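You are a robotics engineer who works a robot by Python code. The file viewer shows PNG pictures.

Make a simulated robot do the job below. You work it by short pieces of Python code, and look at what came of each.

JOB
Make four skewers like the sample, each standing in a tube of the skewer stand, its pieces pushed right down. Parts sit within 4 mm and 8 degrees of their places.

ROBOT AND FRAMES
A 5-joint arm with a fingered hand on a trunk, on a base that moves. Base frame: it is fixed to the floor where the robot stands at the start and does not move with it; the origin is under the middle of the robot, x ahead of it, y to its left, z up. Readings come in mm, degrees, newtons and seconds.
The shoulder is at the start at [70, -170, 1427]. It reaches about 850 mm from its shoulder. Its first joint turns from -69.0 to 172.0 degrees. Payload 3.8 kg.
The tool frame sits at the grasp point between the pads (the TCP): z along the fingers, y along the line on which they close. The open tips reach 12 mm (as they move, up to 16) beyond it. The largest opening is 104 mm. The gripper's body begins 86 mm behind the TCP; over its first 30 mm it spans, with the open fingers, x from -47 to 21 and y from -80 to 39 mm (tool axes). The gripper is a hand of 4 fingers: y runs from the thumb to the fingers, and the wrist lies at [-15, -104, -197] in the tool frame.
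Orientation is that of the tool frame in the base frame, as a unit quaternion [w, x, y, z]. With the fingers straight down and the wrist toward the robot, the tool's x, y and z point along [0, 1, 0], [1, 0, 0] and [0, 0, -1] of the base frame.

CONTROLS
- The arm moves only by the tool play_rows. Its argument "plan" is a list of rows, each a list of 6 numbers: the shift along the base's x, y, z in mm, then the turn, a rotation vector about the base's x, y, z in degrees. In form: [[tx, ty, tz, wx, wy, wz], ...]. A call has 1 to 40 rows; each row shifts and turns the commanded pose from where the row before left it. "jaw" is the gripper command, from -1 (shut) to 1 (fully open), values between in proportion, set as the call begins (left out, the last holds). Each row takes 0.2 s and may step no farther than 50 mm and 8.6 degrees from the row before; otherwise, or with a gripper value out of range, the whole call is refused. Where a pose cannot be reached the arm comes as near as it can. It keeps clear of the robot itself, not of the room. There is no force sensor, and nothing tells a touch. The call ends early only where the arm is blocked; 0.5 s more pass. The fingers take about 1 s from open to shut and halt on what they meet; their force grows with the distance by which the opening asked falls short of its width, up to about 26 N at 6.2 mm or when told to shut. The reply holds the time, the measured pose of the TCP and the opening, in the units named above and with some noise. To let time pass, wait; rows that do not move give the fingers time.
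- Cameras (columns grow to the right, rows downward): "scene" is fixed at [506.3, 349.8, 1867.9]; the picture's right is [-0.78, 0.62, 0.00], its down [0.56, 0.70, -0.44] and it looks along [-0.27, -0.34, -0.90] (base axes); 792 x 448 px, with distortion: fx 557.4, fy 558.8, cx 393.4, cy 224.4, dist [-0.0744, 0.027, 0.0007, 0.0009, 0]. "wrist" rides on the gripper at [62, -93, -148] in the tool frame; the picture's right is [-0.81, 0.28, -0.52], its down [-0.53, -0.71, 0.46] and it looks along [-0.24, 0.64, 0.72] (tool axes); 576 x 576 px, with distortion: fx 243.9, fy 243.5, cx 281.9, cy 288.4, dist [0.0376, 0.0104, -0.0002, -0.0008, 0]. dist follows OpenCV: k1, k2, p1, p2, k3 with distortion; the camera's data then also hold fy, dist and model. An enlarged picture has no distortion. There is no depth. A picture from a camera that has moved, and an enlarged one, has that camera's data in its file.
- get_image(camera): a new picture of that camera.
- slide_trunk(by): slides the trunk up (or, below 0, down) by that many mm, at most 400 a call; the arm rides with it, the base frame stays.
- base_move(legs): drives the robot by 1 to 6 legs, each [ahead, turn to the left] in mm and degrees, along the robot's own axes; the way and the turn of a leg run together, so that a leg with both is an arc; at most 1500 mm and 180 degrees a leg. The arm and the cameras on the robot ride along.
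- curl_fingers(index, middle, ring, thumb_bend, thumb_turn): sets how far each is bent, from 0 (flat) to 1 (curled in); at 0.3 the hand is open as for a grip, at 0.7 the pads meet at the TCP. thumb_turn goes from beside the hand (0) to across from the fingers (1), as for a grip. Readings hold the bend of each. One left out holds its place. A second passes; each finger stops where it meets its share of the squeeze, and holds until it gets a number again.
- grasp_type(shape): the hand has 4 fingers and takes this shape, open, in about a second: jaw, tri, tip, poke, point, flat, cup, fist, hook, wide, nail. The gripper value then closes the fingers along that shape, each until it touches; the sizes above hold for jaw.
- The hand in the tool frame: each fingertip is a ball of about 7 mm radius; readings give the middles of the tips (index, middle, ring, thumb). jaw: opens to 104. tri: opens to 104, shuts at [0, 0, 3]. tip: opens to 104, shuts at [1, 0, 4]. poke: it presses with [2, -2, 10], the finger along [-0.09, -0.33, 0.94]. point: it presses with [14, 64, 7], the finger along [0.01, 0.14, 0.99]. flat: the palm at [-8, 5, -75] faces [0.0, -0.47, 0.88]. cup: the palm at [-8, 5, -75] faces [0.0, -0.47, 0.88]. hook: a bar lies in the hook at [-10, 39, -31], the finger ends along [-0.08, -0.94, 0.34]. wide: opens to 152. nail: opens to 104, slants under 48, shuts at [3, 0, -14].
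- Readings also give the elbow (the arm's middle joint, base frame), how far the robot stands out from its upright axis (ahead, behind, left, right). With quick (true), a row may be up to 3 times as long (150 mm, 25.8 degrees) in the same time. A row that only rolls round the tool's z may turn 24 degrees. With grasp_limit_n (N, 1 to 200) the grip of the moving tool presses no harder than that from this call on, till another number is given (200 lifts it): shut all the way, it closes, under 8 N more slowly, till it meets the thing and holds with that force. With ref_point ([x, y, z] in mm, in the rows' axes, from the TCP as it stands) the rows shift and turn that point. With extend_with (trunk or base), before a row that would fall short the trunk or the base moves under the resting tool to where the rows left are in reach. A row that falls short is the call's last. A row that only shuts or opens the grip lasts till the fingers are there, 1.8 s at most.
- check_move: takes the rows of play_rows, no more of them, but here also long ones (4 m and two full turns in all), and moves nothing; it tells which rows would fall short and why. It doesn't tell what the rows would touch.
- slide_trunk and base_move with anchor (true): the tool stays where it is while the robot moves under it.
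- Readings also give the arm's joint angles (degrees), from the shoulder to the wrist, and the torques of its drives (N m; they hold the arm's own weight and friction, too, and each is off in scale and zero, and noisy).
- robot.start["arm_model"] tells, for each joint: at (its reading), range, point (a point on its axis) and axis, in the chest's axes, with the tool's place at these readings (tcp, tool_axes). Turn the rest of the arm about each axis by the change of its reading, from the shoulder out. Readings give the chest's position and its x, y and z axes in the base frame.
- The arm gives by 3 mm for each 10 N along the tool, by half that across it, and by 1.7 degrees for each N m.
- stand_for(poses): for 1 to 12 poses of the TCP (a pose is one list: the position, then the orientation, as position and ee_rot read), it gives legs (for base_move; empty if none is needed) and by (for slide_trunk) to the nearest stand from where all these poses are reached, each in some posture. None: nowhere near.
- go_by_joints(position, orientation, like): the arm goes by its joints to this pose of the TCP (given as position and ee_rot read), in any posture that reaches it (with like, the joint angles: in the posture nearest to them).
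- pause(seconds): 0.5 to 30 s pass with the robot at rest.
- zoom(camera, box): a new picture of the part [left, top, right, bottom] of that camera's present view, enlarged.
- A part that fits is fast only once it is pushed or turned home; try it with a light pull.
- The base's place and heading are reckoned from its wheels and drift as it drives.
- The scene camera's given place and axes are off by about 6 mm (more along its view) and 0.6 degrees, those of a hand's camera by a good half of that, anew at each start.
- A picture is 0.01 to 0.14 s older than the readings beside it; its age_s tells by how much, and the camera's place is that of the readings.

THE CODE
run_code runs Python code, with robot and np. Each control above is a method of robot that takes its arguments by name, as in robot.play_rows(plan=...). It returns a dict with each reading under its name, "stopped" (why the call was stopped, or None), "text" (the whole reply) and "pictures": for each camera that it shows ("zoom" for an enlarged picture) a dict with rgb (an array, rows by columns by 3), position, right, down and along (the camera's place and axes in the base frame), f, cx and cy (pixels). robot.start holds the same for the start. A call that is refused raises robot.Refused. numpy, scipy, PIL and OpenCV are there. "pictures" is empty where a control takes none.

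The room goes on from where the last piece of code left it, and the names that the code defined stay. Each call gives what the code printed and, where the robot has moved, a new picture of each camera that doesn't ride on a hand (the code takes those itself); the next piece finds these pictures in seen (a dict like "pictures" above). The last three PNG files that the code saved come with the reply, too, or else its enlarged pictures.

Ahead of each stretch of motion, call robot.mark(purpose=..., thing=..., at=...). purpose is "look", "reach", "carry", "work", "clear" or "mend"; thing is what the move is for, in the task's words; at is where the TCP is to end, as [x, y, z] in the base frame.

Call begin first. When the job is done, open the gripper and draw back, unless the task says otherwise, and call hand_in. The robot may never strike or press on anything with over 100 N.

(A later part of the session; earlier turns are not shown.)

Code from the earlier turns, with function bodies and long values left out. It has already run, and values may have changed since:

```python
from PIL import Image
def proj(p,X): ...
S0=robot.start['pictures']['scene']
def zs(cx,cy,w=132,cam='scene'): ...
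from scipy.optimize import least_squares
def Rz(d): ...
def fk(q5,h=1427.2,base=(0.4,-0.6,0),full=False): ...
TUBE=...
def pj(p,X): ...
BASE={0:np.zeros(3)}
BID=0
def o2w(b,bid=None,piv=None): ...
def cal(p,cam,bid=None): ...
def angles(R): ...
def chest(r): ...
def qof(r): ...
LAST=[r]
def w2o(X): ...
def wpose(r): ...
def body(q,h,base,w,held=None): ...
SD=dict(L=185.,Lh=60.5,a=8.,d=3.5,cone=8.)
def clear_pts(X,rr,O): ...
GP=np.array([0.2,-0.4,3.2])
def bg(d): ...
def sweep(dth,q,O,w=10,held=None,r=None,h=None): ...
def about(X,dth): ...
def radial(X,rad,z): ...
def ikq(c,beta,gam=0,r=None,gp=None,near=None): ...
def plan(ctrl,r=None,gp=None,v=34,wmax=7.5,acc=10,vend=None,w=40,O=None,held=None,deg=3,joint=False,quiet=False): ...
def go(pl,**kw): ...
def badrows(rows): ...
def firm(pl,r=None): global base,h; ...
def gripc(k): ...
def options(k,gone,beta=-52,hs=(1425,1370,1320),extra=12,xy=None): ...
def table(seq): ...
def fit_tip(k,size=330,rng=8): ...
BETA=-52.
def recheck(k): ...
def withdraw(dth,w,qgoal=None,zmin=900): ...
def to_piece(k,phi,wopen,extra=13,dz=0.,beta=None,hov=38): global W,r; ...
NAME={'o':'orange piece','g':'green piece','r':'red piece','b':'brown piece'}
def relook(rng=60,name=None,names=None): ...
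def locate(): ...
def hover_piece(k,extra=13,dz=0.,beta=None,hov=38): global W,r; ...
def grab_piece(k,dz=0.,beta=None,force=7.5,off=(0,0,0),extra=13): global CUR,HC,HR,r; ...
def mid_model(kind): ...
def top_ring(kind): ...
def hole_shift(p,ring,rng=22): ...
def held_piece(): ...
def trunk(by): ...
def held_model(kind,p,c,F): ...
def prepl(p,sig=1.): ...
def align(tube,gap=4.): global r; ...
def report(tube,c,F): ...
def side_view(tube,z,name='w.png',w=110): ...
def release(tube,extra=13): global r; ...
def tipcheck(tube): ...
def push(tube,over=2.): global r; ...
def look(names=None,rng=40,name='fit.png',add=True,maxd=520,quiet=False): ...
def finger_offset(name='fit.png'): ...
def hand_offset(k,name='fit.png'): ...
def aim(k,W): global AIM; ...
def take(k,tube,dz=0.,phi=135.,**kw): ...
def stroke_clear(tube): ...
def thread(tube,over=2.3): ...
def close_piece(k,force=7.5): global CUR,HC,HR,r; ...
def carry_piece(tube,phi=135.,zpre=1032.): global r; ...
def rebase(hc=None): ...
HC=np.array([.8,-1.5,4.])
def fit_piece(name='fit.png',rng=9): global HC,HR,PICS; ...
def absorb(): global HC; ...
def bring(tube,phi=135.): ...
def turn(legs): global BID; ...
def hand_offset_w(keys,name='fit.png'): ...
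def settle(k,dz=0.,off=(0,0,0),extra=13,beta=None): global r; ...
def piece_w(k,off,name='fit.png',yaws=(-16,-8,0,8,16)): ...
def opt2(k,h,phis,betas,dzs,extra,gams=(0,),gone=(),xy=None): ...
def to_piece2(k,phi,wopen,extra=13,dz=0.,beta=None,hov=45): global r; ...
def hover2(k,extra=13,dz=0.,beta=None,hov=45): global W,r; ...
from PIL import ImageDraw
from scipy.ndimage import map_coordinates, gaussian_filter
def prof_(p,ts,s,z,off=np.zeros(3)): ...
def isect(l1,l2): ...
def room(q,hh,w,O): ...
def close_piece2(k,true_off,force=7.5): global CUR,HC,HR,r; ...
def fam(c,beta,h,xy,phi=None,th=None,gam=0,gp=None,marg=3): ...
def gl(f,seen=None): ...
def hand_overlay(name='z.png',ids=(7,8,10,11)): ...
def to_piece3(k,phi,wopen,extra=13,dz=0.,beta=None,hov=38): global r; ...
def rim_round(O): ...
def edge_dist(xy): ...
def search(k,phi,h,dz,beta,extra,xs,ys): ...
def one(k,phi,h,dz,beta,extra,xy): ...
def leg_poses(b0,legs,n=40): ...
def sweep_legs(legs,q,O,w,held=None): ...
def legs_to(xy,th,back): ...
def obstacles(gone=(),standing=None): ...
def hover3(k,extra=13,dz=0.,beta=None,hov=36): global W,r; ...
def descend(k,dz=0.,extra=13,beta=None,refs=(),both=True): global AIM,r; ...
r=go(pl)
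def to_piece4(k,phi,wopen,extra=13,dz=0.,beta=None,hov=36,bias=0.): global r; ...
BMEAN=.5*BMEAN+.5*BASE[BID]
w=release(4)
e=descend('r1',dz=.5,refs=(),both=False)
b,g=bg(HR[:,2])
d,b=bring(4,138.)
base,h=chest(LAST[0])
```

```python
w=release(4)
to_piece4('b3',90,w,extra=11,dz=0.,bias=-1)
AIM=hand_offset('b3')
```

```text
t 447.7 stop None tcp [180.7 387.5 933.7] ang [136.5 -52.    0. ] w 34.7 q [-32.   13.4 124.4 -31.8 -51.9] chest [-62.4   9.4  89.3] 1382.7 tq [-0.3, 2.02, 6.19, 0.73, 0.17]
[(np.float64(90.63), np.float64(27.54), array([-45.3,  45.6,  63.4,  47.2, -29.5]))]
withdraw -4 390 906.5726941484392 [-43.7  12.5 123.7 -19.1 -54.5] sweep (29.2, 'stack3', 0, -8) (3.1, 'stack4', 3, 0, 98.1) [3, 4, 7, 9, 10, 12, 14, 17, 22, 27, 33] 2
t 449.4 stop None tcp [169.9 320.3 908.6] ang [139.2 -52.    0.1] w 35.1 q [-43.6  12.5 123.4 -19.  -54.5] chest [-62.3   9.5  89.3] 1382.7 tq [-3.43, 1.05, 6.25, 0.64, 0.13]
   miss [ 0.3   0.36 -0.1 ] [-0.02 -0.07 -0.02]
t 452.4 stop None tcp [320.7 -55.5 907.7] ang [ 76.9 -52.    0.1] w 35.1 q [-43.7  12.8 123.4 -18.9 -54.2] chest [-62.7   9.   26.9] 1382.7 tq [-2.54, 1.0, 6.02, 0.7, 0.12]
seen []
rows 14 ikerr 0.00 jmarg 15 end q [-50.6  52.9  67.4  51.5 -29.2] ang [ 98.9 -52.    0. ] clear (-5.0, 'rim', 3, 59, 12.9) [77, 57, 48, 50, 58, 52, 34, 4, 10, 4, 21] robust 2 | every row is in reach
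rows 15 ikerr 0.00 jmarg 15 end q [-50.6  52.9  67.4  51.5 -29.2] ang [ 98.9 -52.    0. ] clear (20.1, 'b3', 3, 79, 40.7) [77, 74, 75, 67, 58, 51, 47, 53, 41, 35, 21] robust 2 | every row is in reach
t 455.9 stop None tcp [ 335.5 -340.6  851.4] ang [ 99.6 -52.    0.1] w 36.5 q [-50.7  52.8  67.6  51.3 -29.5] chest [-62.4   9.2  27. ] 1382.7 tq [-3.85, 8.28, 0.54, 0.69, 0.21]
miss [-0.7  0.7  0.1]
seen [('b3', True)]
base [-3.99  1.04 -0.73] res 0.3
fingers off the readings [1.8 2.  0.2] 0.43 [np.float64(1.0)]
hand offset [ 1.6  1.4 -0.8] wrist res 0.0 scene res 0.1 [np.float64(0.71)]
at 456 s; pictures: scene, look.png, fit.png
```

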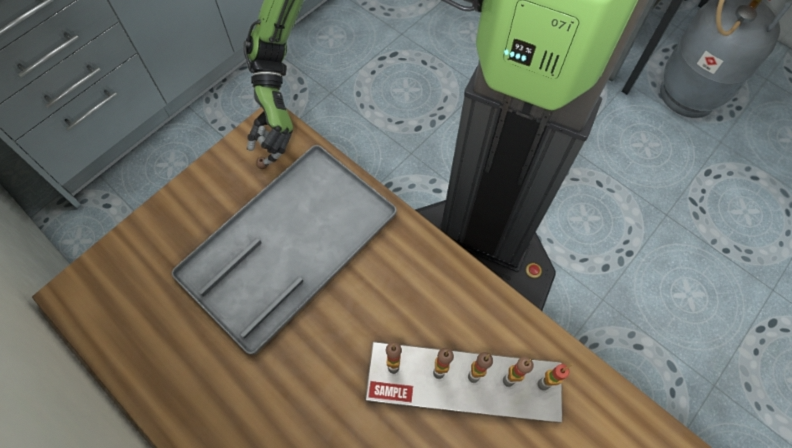

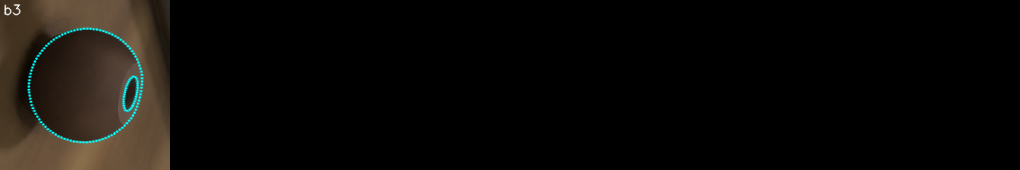

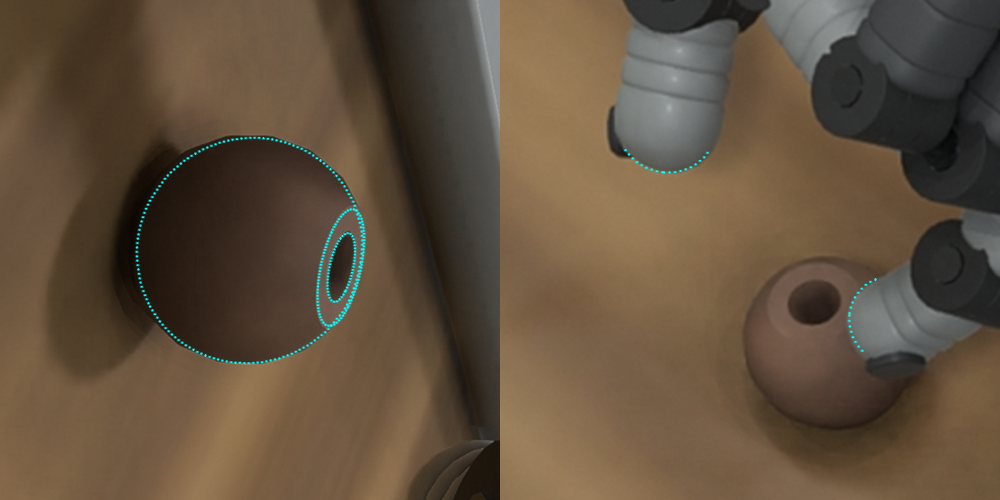

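```python
e=descend('b3',dz=-.3,extra=11,both=True)
assert abs(e[0])<3.5 and abs(e[1])<2.3 and abs(e[2])<2.3
close_piece('b3');b,g=bg(HR[:,2]);print(b,g,HC-GP);assert abs(b+52)<7 and abs(g)<12 and np.linalg.norm(HC-GP)<5
d,b=bring(4,139.)
```

```text
rows 6 ikerr 0.00 jmarg 15 end q [-45.2  45.7  64.2  46.4 -29.5] ang [ 89.3 -52.    0. ] clear (9.6, 'rim', 2, 80, 5.1) [34, 31, 28, 25, 22, 20, 18, 16, 14, 12, 10] robust 2 | every row is in reach
t 457.4 stop None tcp [ 336.2 -338.2  814.2] ang [ 89.7 -52.2  -0.3] w 36.5 q [-45.   45.4  64.3  46.1 -29.7] chest [-62.3   9.1  27. ] 1382.7 tq [-3.51, 7.86, 0.95, 0.61, 0.13]
   miss [ 0.12  2.58 -1.52] [ 0.15 -0.21 -0.1 ]
fingers off the readings [ 1.6 -0.6  0.2] 0.31 [np.float64(1.0)]
hand offset [ 0.7  1.4 -0. ] wrist res 0.7 scene res 2.0 [np.float64(0.77)]
off: along the pinch, across, up [ 1.9  0.1 -1.4]
t 458.9 stop None tcp [ 336.  -338.3  814.3] ang [ 89.7 -52.1  -0.2] w 20.8 q [-45.1  45.4  64.4  46.1 -29.7] chest [-62.4   9.1  27. ] 1382.7 tq [-3.64, 8.2, 1.15, 0.61, 0.18]
[[0.7, 15.1, 3.5], [-8.4, -4.0, -52.2], [-25.2, -7.2, -61.1], [0.1, -20.0, 2.9]]
gripped: gap 20.8 tilts [2.2 1. ] in hand [-1.  -3.6  3.4] [np.float64(0.81)]
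-52.054103725393034 -0.16346666337333837 [-1.2 -3.2  0.2]
tip 4 [183.3 386.4 999.3] lean [0.3 0.2] 12.2
heading 91.82 [-34.2  17.7 124.  -28.9 -48. ]
t 460.5 stop None tcp [ 335.5 -340.3  902. ] ang [ 89.7 -52.1  -0.2] w 20.9 q [-45.1  45.5  64.4  46.2 -29.6] chest [-63.    7.9  27. ] 1471.1 tq [-4.06, 8.52, 0.91, 0.69, 0.19]
rows 14 ikerr 0.00 jmarg 17 end q [-34.3  19.3 126.9 -31.6 -46.5] ang [ 74.4 -52.1  -0.2] clear (57.0, 'rim', 30, 15, 76.6) [80, 63, 57, 69, 91, 99, 116, 133, 149, 172, 193] robust 2 | every row is in reach
sweep (17.9, 'rod4', 30, 65)
t 463.7 stop None tcp [ 382.7  -46.4 1033. ] ang [ 75.4 -52.    0.1] w 20.9 q [-34.5  19.1 126.9 -31.3 -46.9] chest [-63.1   8.4  27. ] 1471.3 tq [-0.31, 2.58, 6.01, 0.8, 0.13]
   miss [-0.61  1.59 -0.29] [-0.13  0.04  0.16]
t 467.0 stop None tcp [ 173.8  391.2 1033.4] ang [140.6 -52.3  -0.1] w 20.9 q [-34.5  19.  126.8 -31.3 -47. ] chest [-62.9   8.4  92.2] 1471.3 tq [-1.08, 3.24, 6.06, 0.84, 0.2]
[[0.7, 15.1, 3.5], [-7.5, -3.0, -57.7], [-25.4, -4.8, -66.6], [1.0, -20.0, 2.8]]
rebase [-1.1 -1.3] 0.71
piece [ 176.1  389.2 1030. ] tilt [ 2.6 -2.9] yaw 50 in hand [ 1.3 -2.   4. ] [-51.5   6.1] 0.33 [74. 82.] hole 0.71 side view differs by 0.4 mm
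absorbed [-0.3  0.1  0.1] in hand [ 1.2 -2.2  4.1]
   middle off the tip [-7.2  2.8] bottom [-7.7  3.4 19. ]
rows 4 ikerr 0.00 jmarg 17 end q [-33.2  18.4 125.1 -34.1 -49.6] ang [144.6 -51.5   6.1] clear (17.7, 'rod4', 3, 80, 206.6) [26, 25, 25, 24, 23, 22, 21, 21, 20, 19, 18] robust 2 | every row is in reach
t 468.1 stop None tcp [ 180.6  388.3 1018.2] ang [144.7 -51.5   5.5] w 19.3 q [-33.6  18.5 125.1 -33.5 -49.4] chest [-63.2   8.4  92.2] 1471.3 tq [-0.04, 2.57, 6.05, 0.75, 0.14]
   miss [-0.26 -0.32 -0.39] [ 0.2   0.33 -0.02]
[[-0.3, 16.7, 4.1], [-7.5, -3.0, -57.7], [-25.4, -4.8, -66.6], [-0.6, -18.9, 2.9]]
piece [ 183.4  386.8 1017.1] tilt [-1.3  1.3] yaw 50 in hand [-1.  -2.2  3.3] [-51.7   2.5] 0.29 [76. 83.] hole 0.69 side view differs by 0.7 mm
   middle off the tip [0.1 0.4] bottom [0.4 0.1 6.1]
at 468 s; pictures: scene, fit0.png, fit1.png, fit.png
```

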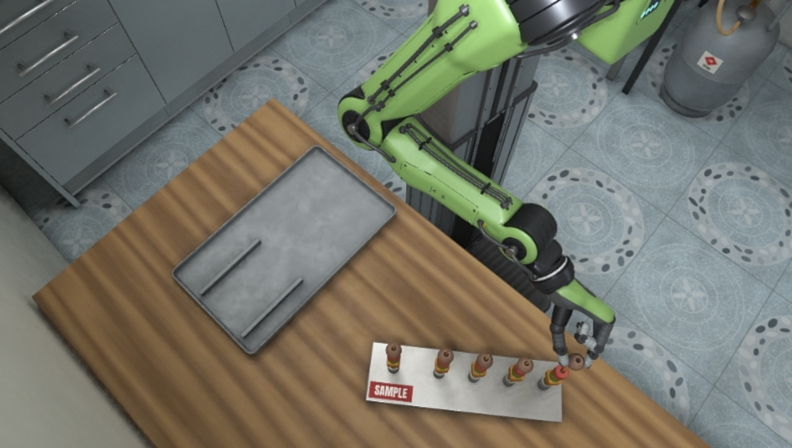

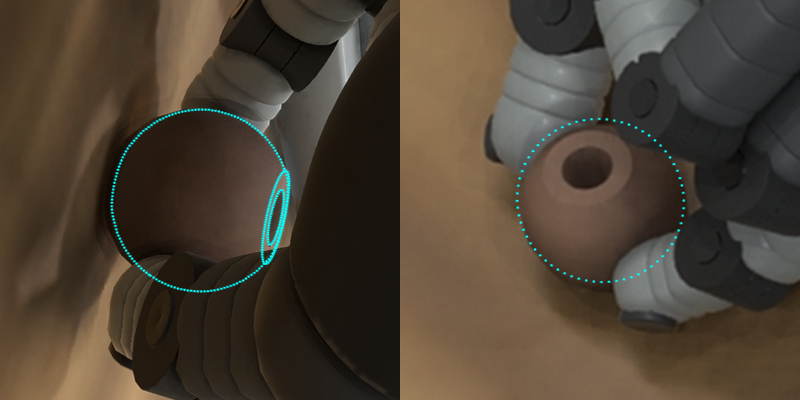

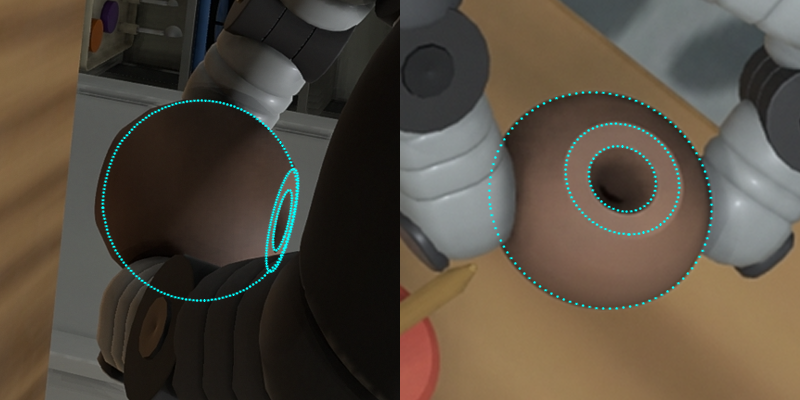

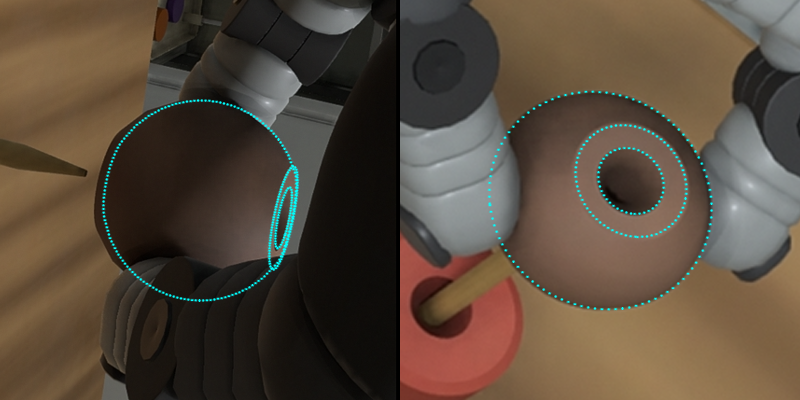

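```python
c=thread(4)
```

```text
off 0.4 room (10.3, 'stack3', 4, 0)
t 469.4 stop None tcp [181.1 387.5 958.8] ang [144.9 -51.7   5.4] w 19.3 q [-33.6  18.7 125.4 -33.5 -49.2] chest [-64.2   9.   92.2] 1409.8 tq [-1.91, 2.08, 4.24, 0.16, 0.19]
[[-0.3, 16.7, 4.1], [-7.5, -3.0, -57.7], [-25.4, -4.8, -66.6], [-1.1, -18.0, 2.5]]
piece [182.8 388.1 957.4] tilt [-0.8  0.5] yaw 50 in hand [-1.5  0.   4.1] [-51.6   3.9] 0.31 [78. 77.] hole 0.54 side view differs by 0.1 mm
at 469 s; pictures: scene, fit.png, w.png
```

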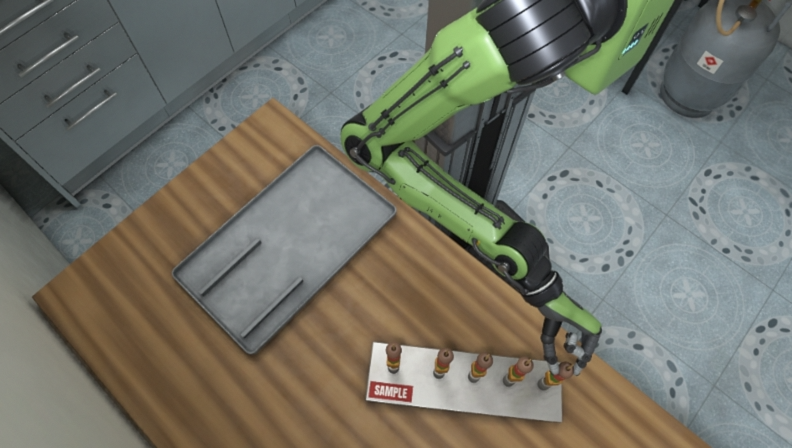

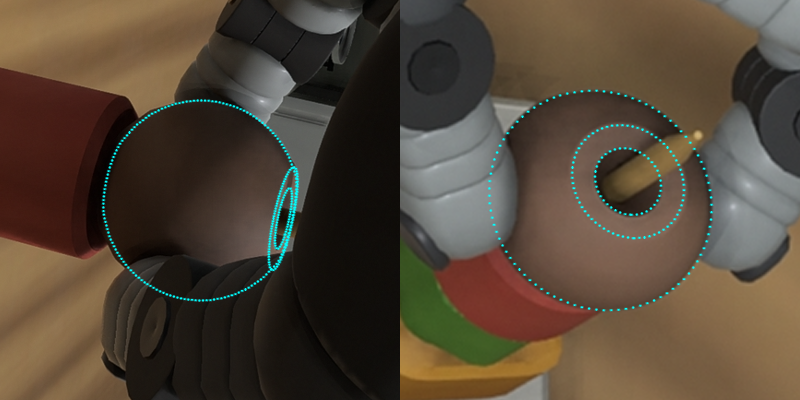

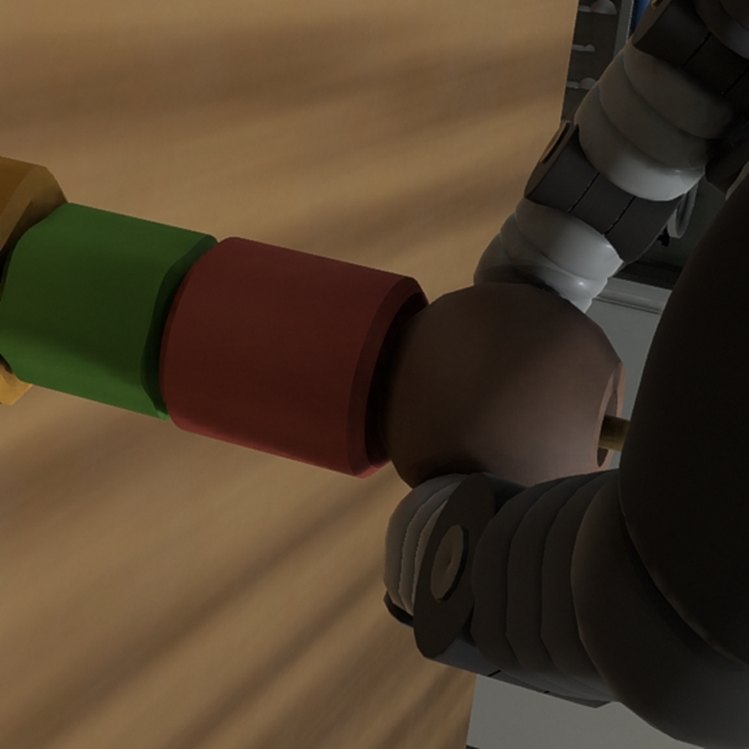

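```python
w=release(4)
r=LAST[0];base,h=chest(r);P_,R_=wpose(r);c0=P_+R_@GP;ph,b0,g0=angles(R_);lean=Rz(ph+90)@np.array([1.,0,0]);O=obstacles();A,t_=o2w(BASE[BID])
SKO=[o for o in O if o[0][:3] in('rod','sta')]
def skroom(q,w_):
    X,rr,ID=body(q,h,base,w_);return clear_pts(X@A.T+t_,rr,SKO)[1][0]
q1,_=ikq(c0+lean*24+[0,0,5],b0,g0);C_=[]
for da in (0,-4,-8,-12,-16,-20,-24):
    for rad in (380,360,340,320,300):
        for z in (930,950,970):
            q,e=ikq(radial(about(c0,da),rad,z),BETA,near=q1)
            if e>.3 or q[1]<6 or q[0]<-63 or q[2]>136:continue
            C_.append((round(skroom(q,104)),round(skroom(q,40)),da,rad,z,q))
C_.sort(key=lambda c:-c[0])
for c_ in C_[:8]:print(c_)
```

```text
t 470.9 stop None tcp [181.7 387.1 956.4] ang [145.  -51.5   5.8] w 39.6 q [-33.7  18.7 125.2 -33.5 -49.2] chest [-64.    9.3  92.2] 1409.7 tq [-0.55, 3.04, 6.08, 0.7, 0.15]
(117, 124, -8, 300, 950, array([-61.4,   6.9, 128.7,  -6.7, -61. ]))
(113, 118, -12, 300, 930, array([-62.4,  14.6, 123.2,   0.3, -57.1]))
(94, 104, -8, 320, 930, array([-57.6,  12.4, 124.1,  -5.6, -57.2]))
(91, 102, -8, 320, 950, array([-59.7,  16.4, 128.2,  -7.3, -55.4]))
(88, 96, -12, 320, 930, array([-61. ,  22.8, 122.3,   0.6, -52.3]))
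(86, 100, -8, 320, 970, array([-62.1,  24.4, 131.7,  -7.5, -52. ]))
(82, 83, -4, 340, 930, array([-52.3,   8.8, 124.5, -11.5, -58.7]))
(81, 83, -4, 340, 950, array([-53.9,  10.9, 128.8, -14.1, -57.4]))
at 471 s; pictures: scene
```

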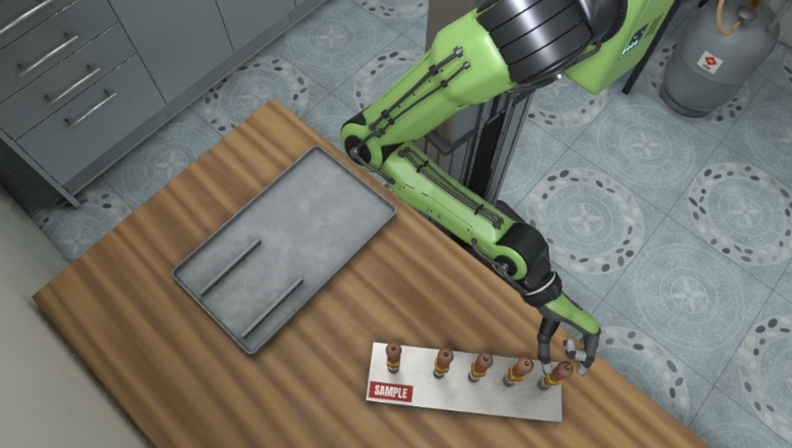

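```python
qf,e=ikq(radial(about(c0,-10),302,940),BETA,near=q1);print(qf,e)
qm=q1+(qf-q1)*.42
pl=plan([{'q':q1},{'q':q1+(qm-q1)*.3},{'q':qm}],O=O,w=w,joint=True,acc=9);pl=firm(pl);print(skroom(qm,104))
assert pl['cl'][0]>=min(3,pl['prof'][0]-1.2) and skroom(qm,104)>20
robot.mark(purpose='clear',thing='skewer',at=[float(v) for v in fk(qf,h,base)[0]])
r=go(pl)
pl=firm(plan([{'q':qf}],O=O,w=104,joint=True,acc=9));assert pl['cl'][0]>15
r=go(pl,jaw=1)
W=cal(robot.get_image(camera='wrist')['pictures']['wrist'],'wrist');Image.fromarray(W['rgb']).resize((1000,1000),Image.LANCZOS).rotate(90).save('w.png')
p=zs(*proj(S0,np.r_[TUBE[2]+[5,-5],900]),230);Image.fromarray(p['rgb']).resize((1584,896),Image.LANCZOS).save('z.png')
```

```text
[-61.8  12.3 126.   -3.3 -58.2] 7.383436742366749e-06
rows 6 ikerr 0.00 jmarg 17 end q [-47.6  15.  127.1 -20.2 -54.5] ang [146.2 -51.5   3.3] clear (5.5, 'stack4', 3, 0, 133.1) [5, 7, 9, 11, 15, 19, 23, 27, 33, 40, 49] robust 2 | every row is in reach
49.583066199559894
t 472.6 stop None tcp [154.3 311.4 947.6] ang [146.9 -51.6   3.3] w 40.1 q [-47.3  14.7 127.7 -21.  -54.7] chest [-64.    9.1  92.2] 1409.7 tq [-3.77, 2.01, 5.86, 0.79, 0.21]
   miss [-0.12  0.62  2.83] [ 0.07 -0.07  0.04]
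rows 6 ikerr 0.00 jmarg 4 end q [-61.8  12.3 126.   -3.3 -58.2] ang [145.4 -52.   -0. ] clear (48.9, 'stack3', 3, 0, 129.9) [49, 57, 62, 67, 73, 78, 85, 91, 98, 105, 112] robust 1 | every row is in reach
   centred [0.  0.1 0.2 0.1] half width [0.6 0.4 0.4]
t 474.2 stop None tcp [142.1 227.7 939.8] ang [145.7 -52.    0.3] w 97.9 q [-61.4  11.6 125.7  -3.6 -58.6] chest [-64.    9.2  92.2] 1409.7 tq [-6.52, 0.44, 5.54, 0.65, 0.16]
   miss [ 1.27 -0.   -2.33] [-0.06 -0.18 -0.55]
at 474 s; pictures: scene, w.png, z.png
```

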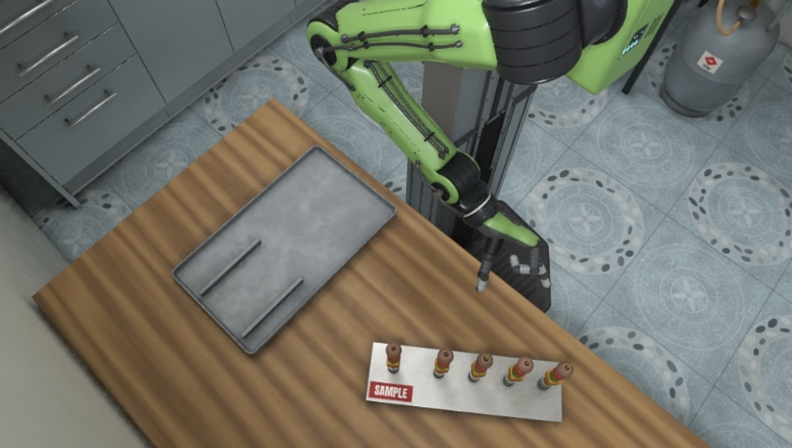

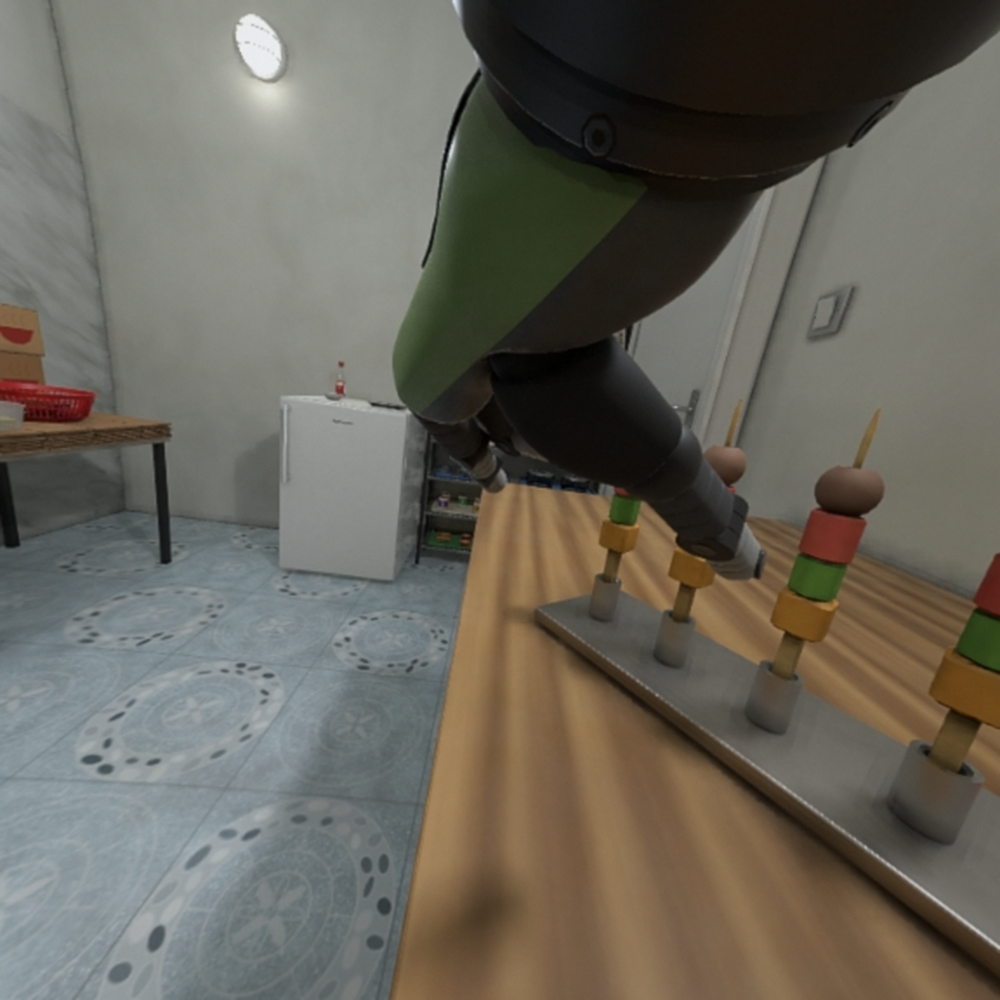

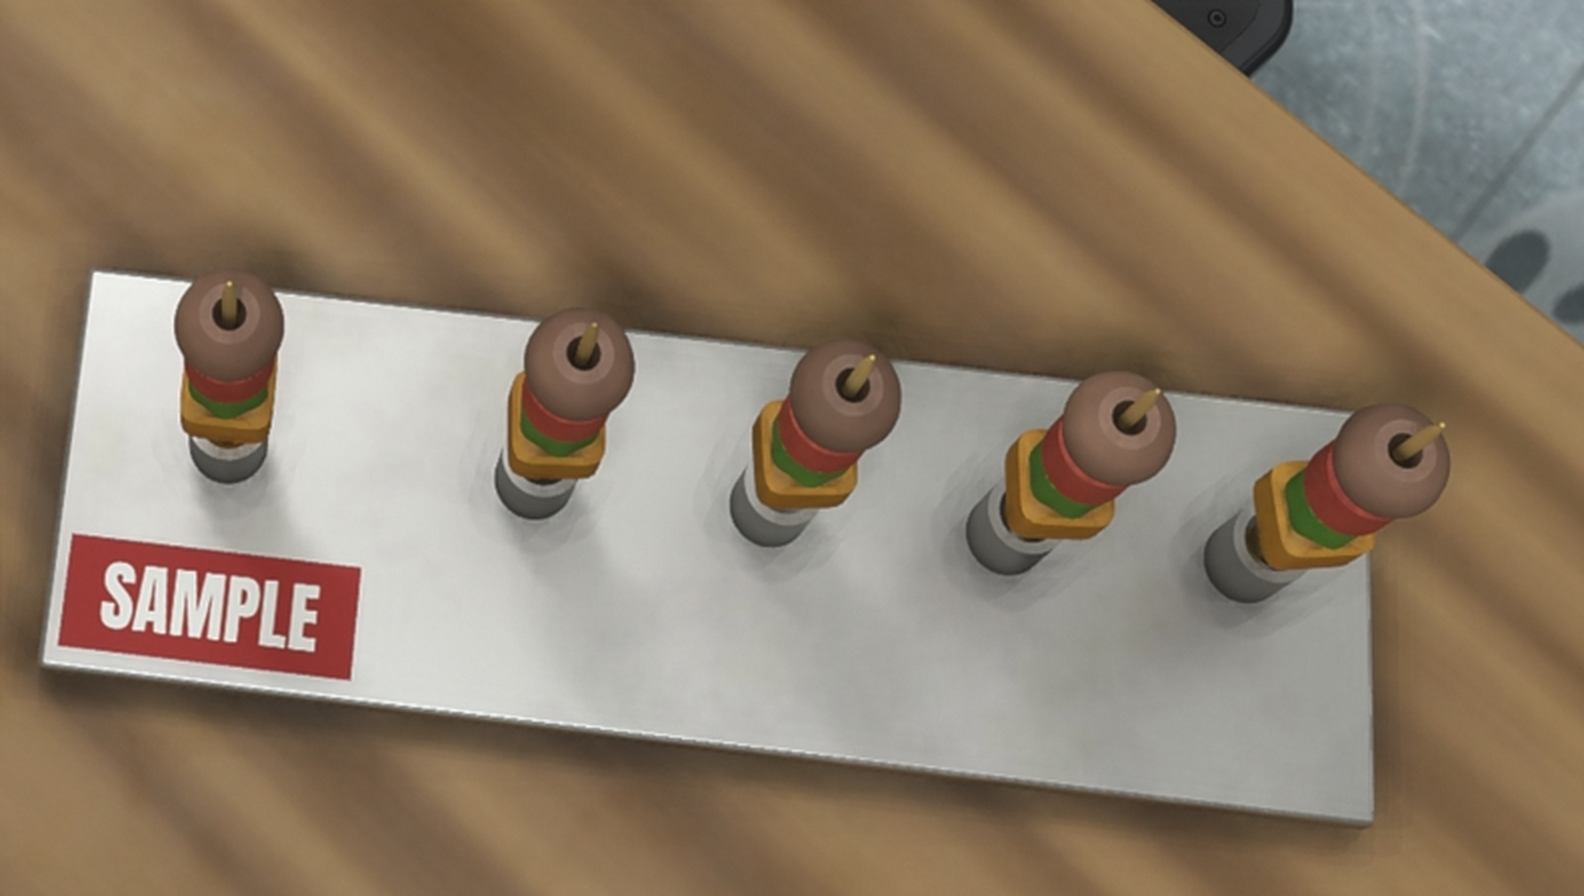

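```python
ims=[]
for k in range(5):
    p=cal(zs(*proj(S0,np.r_[TUBE[k],925]),100),'scene');a_=p['rgb'];ims.append(Image.fromarray(a_[:,196:596]).resize((600,672),Image.LANCZOS))
S_=Image.new('RGB',(1800,1344))
for i,im in enumerate(ims):S_.paste(im,(600*(i%3),672*(i//3)))
S_.save('z.png')
ims=[]
for k in (4,3,2,1):
    c=proj(W,np.r_[TUBE[k],900]);p=cal(zs(c[0],c[1],170 if k>2 else 230,'wrist'),'wrist');ims.append(Image.fromarray(p['rgb']).resize((700,700),Image.LANCZOS).rotate(90).crop((150,0,550,700)))
S_=Image.new('RGB',(1600,700))
for i,im in enumerate(ims):S_.paste(im,(400*i,0))
S_.save('w.png')
```

```text
at 474 s; pictures: z.png, w.png
```

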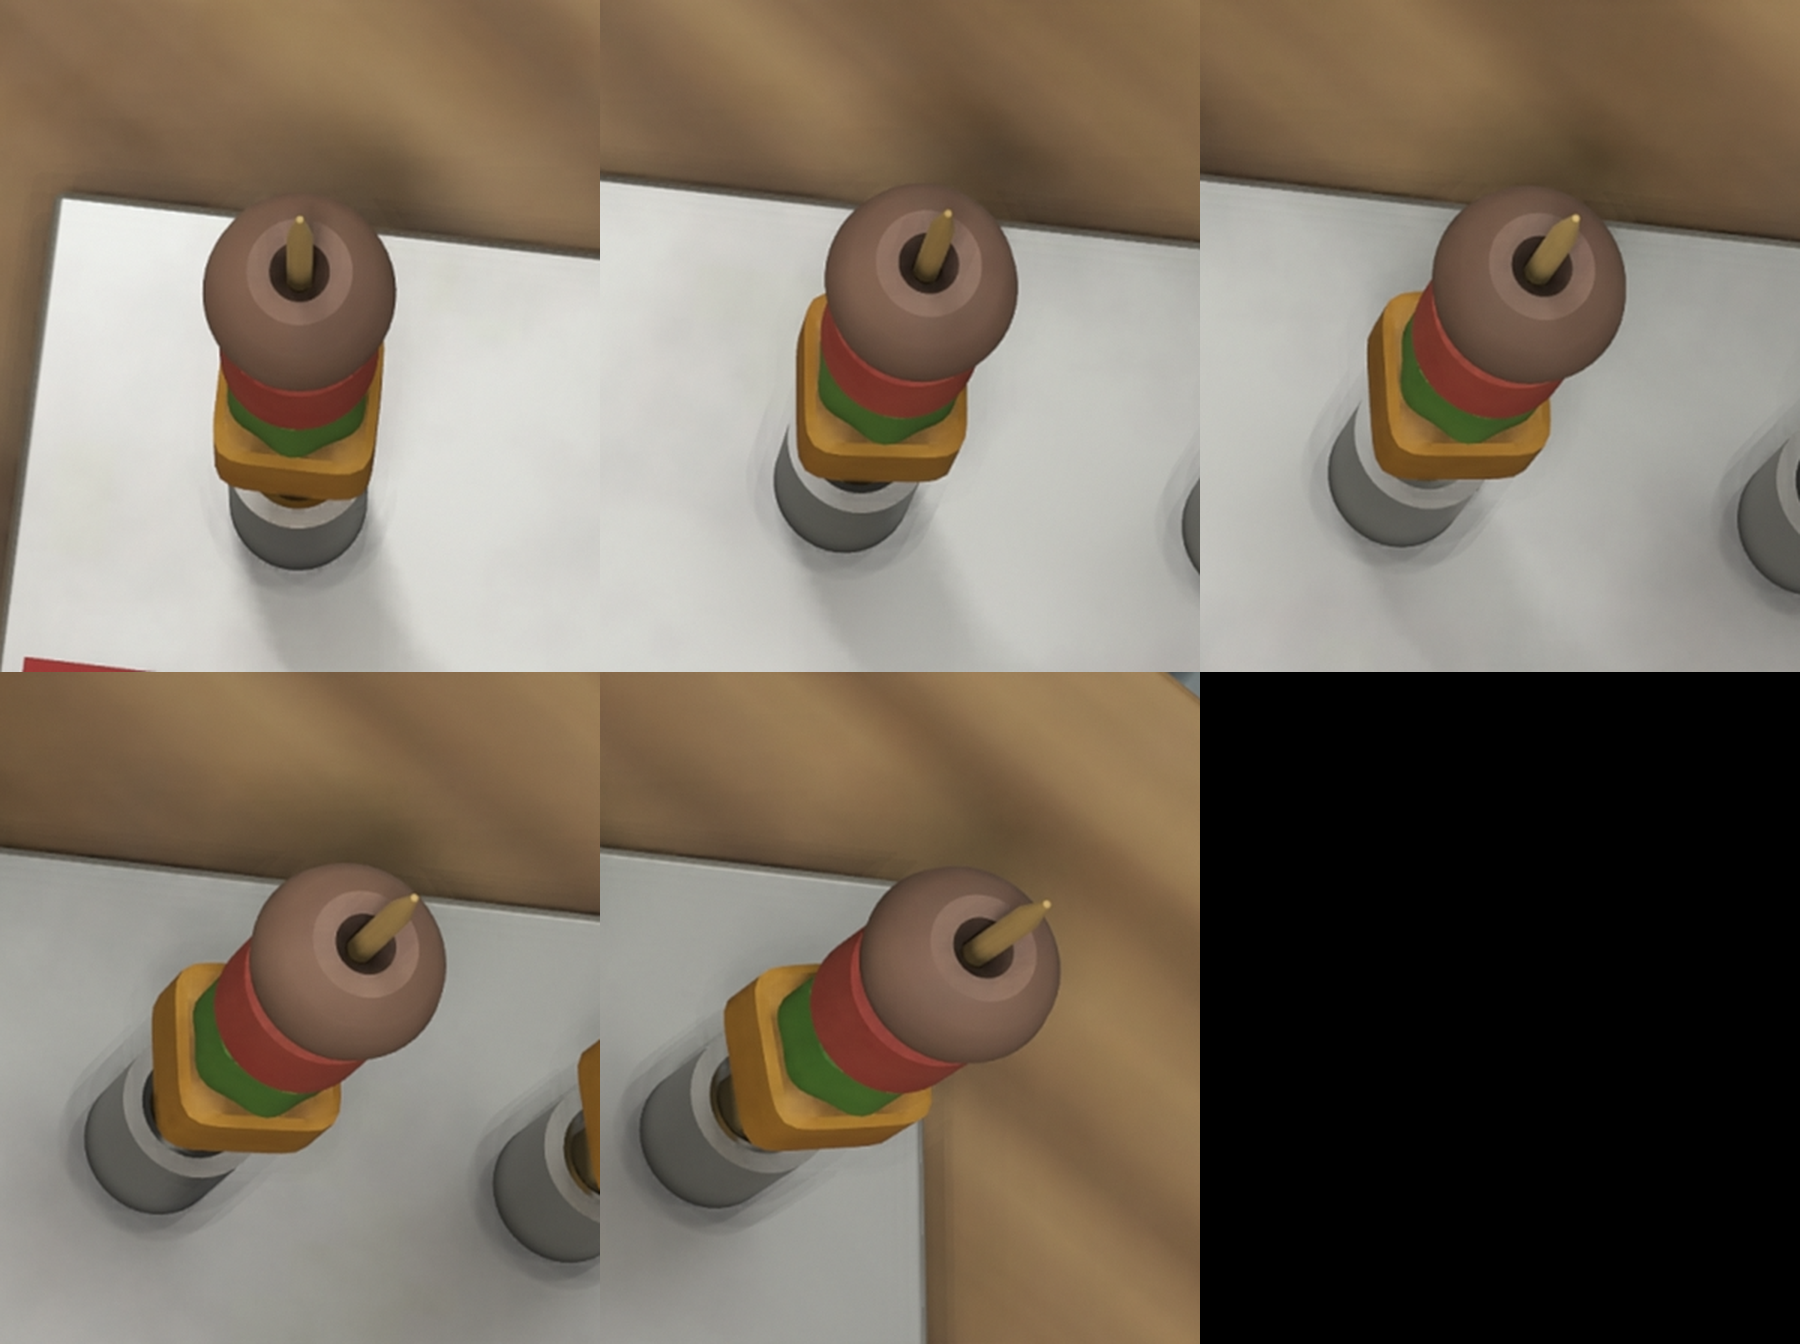

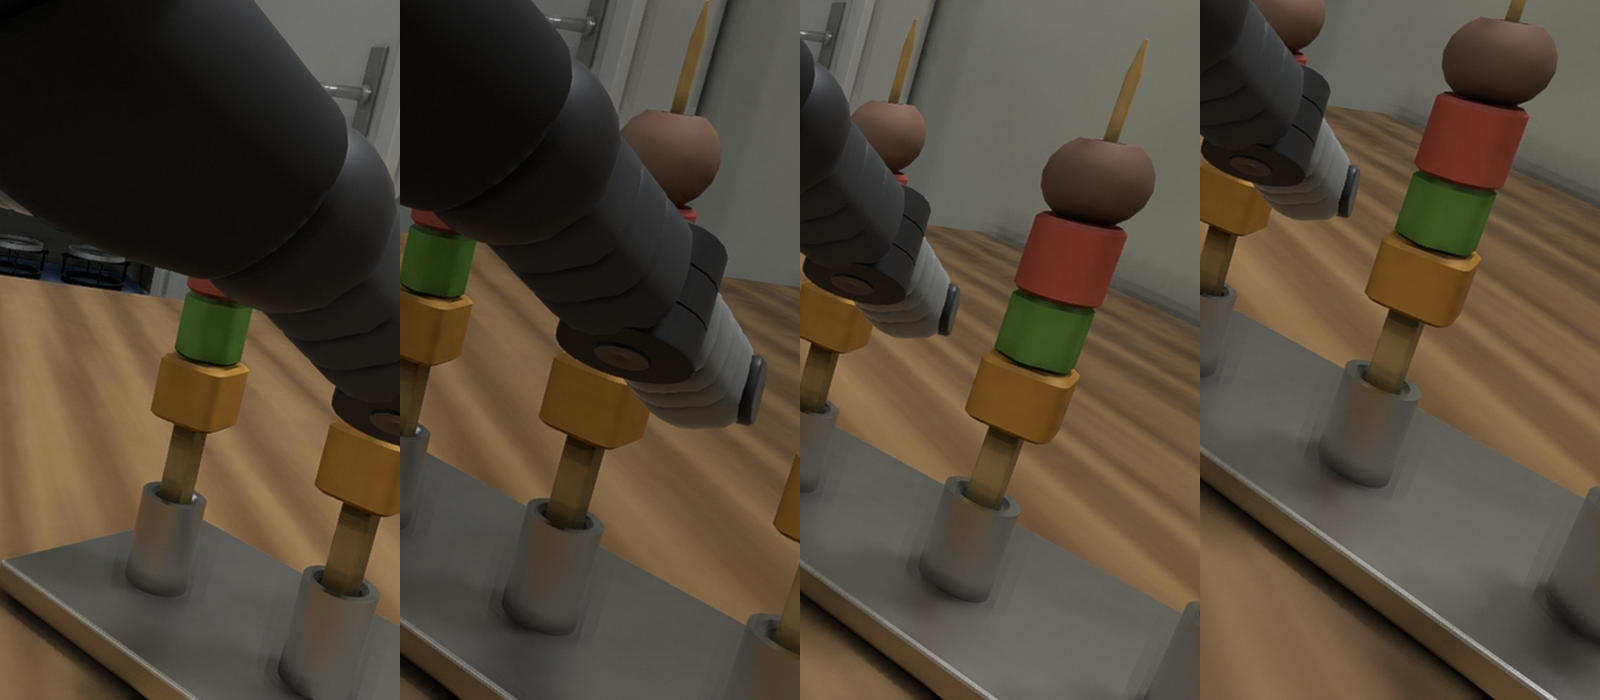

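```python
def rect(p,c,z,half=22,n=440):
    xs=np.linspace(-half,half,n);R_=Rz(135)[:2,:2];G=np.stack(np.meshgrid(xs,-xs),-1).reshape(-1,2)@R_.T+c
    U=pj(p,np.c_[G,np.full(len(G),z)]);return np.stack([map_coordinates(p['rgb'][...,ch].astype(float),[U[:,1],U[:,0]],order=3).reshape(n,n) for ch in range(3)],-1).clip(0,255).astype(np.uint8)
S_=Image.new('RGB',(440*5,880));PS=[]
for k in range(5):
    p=cal(zs(*proj(S0,np.r_[TUBE[k],925]),100),'scene');PS.append(p)
    for j,z in enumerate((896.5,877.)):
        im=Image.fromarray(rect(p,TUBE[k],z));dr=ImageDraw.Draw(im)
        for v in range(20,440,50):dr.line([0,v,440,v],fill=(0,255,255),width=1) if v in (320,370) else None;dr.line([v,0,v,440],fill=(0,255,255),width=1) if v in (70,120) else None
        S_.paste(im,(440*k,440*j))
S_.resize((1760,704),Image.LANCZOS).save('z.png')
# turn of each cube from its lower front edge and left edge
for k in range(5):
    a_=rect(PS[k],TUBE[k],877.).astype(float);org=(a_[...,0]-a_[...,2])/(a_.sum(-1)+1);pts=[]
    for x in range(160,290,4):
        col=gaussian_filter(org[:,x],1.5);ys=np.nonzero((col[290:400]>.2))[0]
        if len(ys):pts.append((x,290+ys.max()))
    pts=np.array(pts,float);s=least_squares(lambda c:pts[:,1]-c[0]-c[1]*(pts[:,0]-220),[335,0],loss='soft_l1').x
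    print(k,'cube yaw %.1f'%(135-np.degrees(np.arctan(s[1]))),'edge at %.1f mm'%((s[0]-220)/10))
for k in range(1,5):fit_tip(k)
```

```text
0 cube yaw 134.1 edge at 14.0 mm
1 cube yaw 142.3 edge at 11.7 mm
2 cube yaw 142.6 edge at 11.5 mm
3 cube yaw 140.4 edge at 12.1 mm
4 cube yaw 144.9 edge at 12.2 mm
tip 1 [320.3 249.1 999.3] lean [-0.5  0.2] 16.8
tip 2 [275.1 294.5 999.3] lean [ 0.2 -0.2] 20.8
tip 3 [229.  340.9 999.3] lean [0.  0.5] 21.2
tip 4 [183.4 386.7 999.3] lean [0.4 0.6] 14.4
at 474 s; pictures: z.png
```

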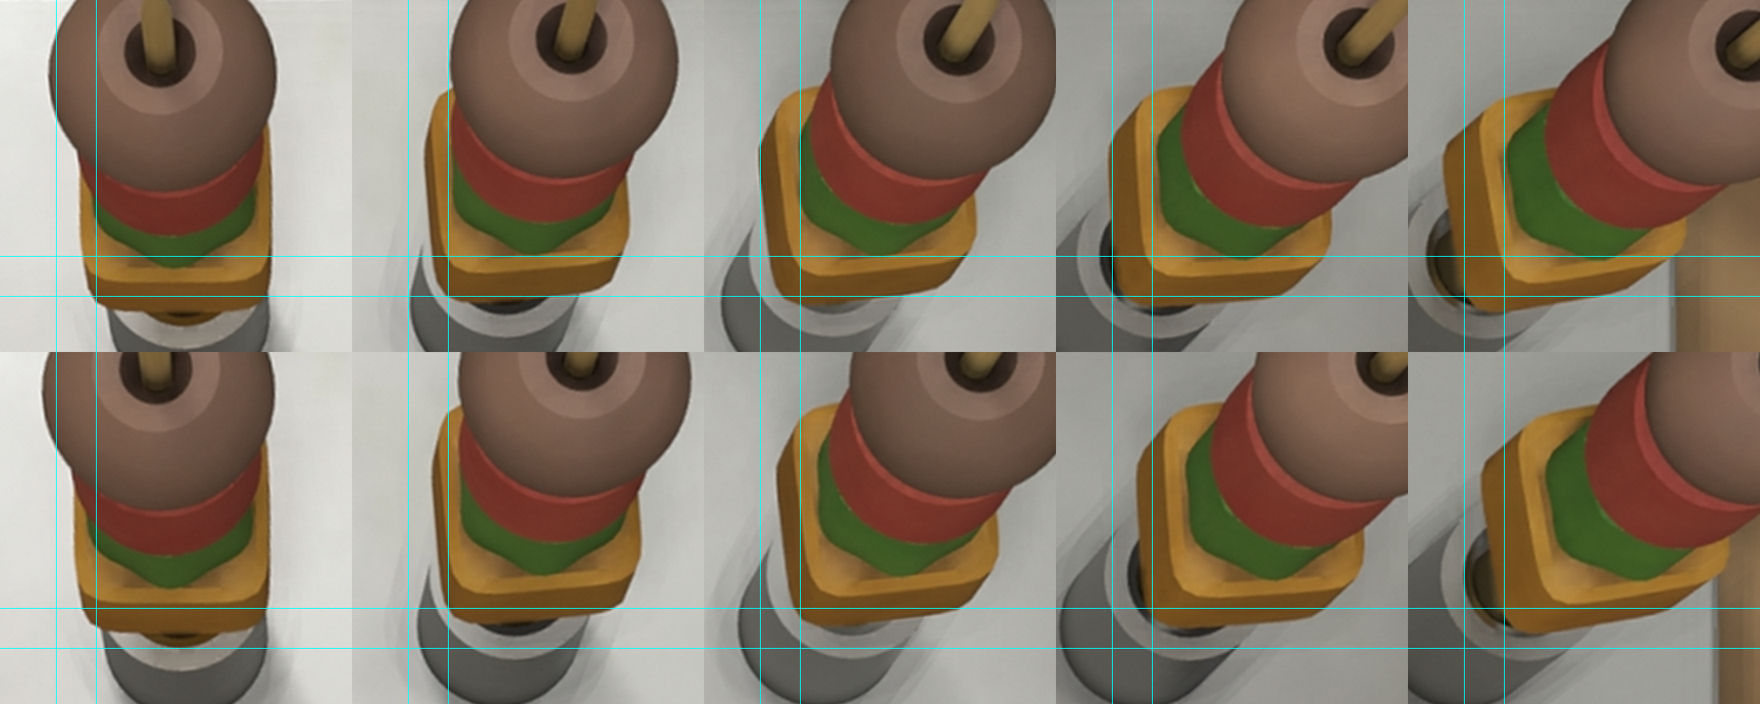

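```python
print(SD)
W=cal(robot.get_image(camera='wrist')['pictures']['wrist'],'wrist')
S_=Image.new('RGB',(1760,1100))
for i,k in enumerate((4,3,2,1)):
    acc=0
    for rep in range(3):
        c=proj(W,np.r_[TUBE[k],888]);p=cal(zs(c[0],c[1],96 if k>2 else 130,'wrist'),'wrist')
        v=TUBE[k]-p['position'][:2];dist=np.linalg.norm(v);v/=dist;n=np.array([v[1],-v[0]])
        xs=np.linspace(-22,22,440);zz=np.linspace(945,835,1100);X=np.array([[*(TUBE[k]+n*x),z] for z in zz for x in xs]);U=pj(p,X)
        acc=acc+np.stack([map_coordinates(p['rgb'][...,ch].astype(float),[U[:,1],U[:,0]],order=1).reshape(1100,440) for ch in range(3)],-1)/3
    print(k,'view heading %.1f'%np.degrees(np.arctan2(v[1],v[0])),'dist %.0f'%dist,'cam z %.0f'%p['position'][2])
    S_.paste(Image.fromarray(np.clip((acc/255)**.8*330,0,255).astype(np.uint8)),(440*i,0))
S_.save('w.png')
```

```text
{'L': 185.2, 'Lh': 61.1, 'a': 8.8, 'd': 3.4, 'cone': 8.0}
4 view heading 80.6 dist 345 cam z 980
3 view heading 70.8 dist 312 cam z 980
2 view heading 59.2 dist 290 cam z 980
1 view heading 46.3 dist 281 cam z 980
at 474 s; pictures: w.png
```

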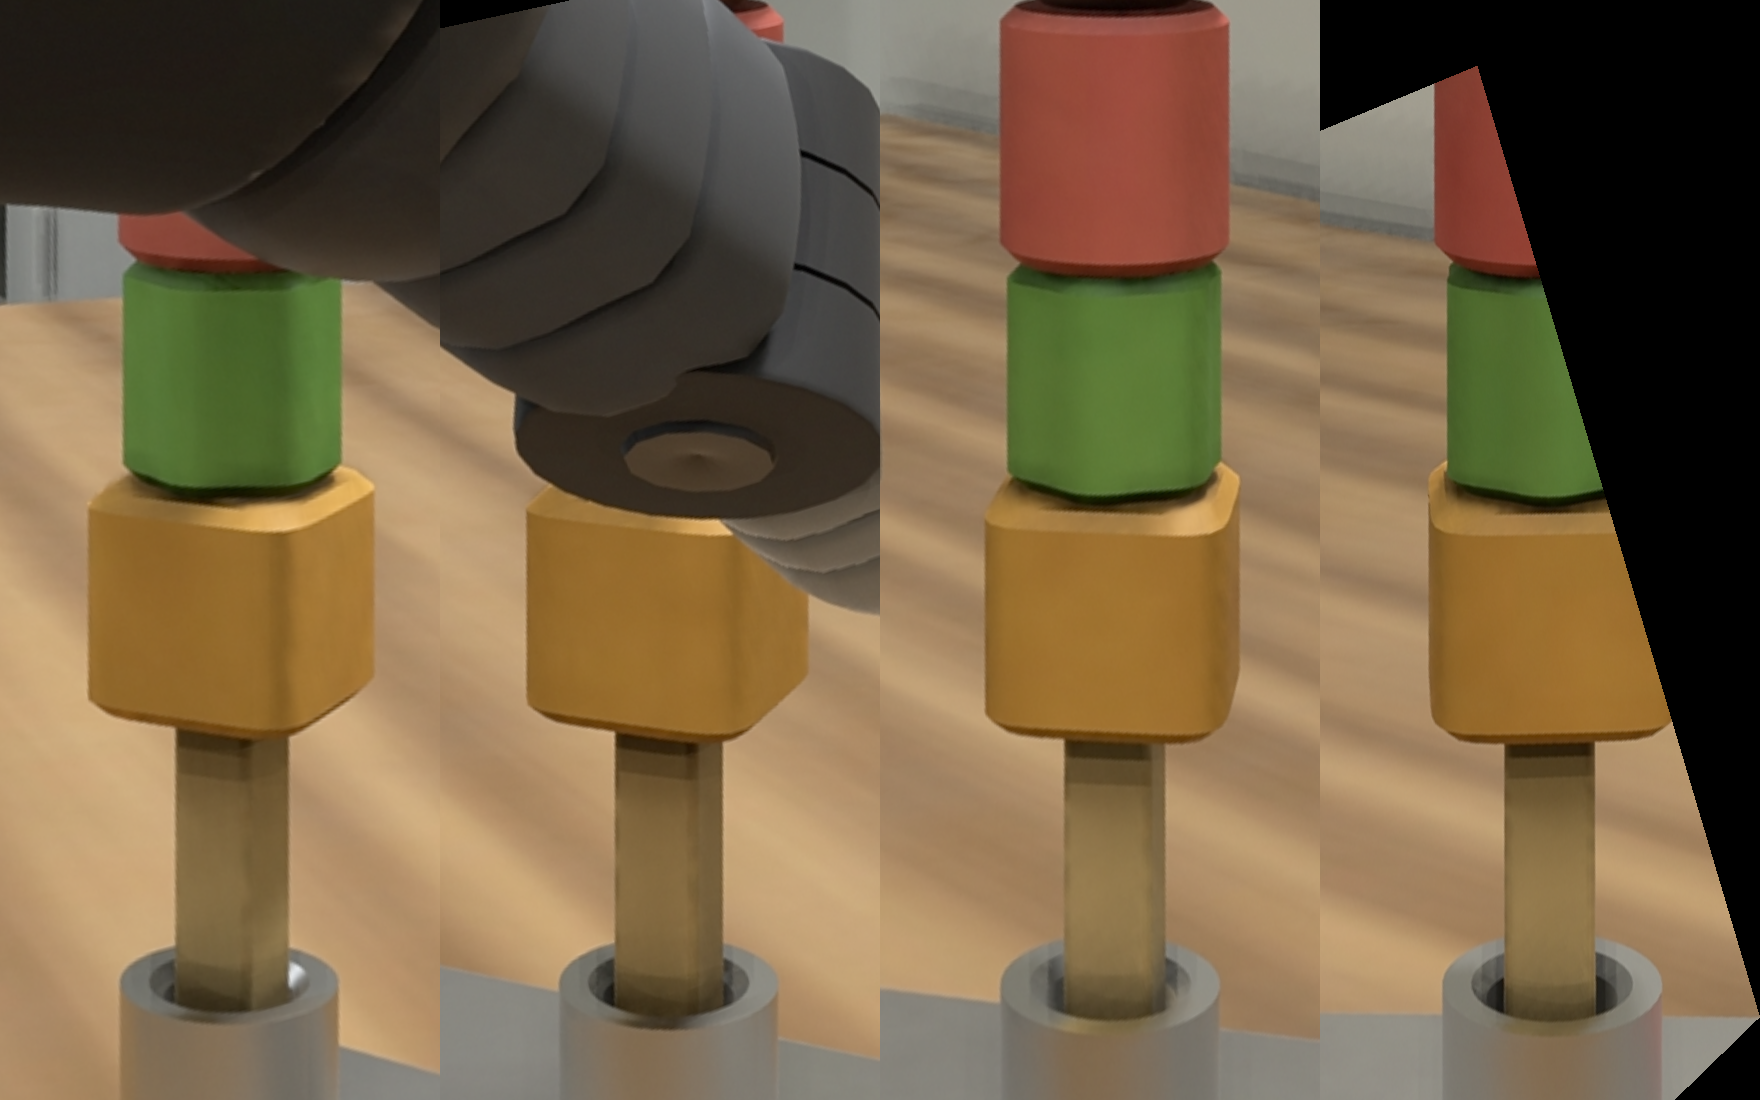

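Request:
hand_in()

```text
Handed in.
```

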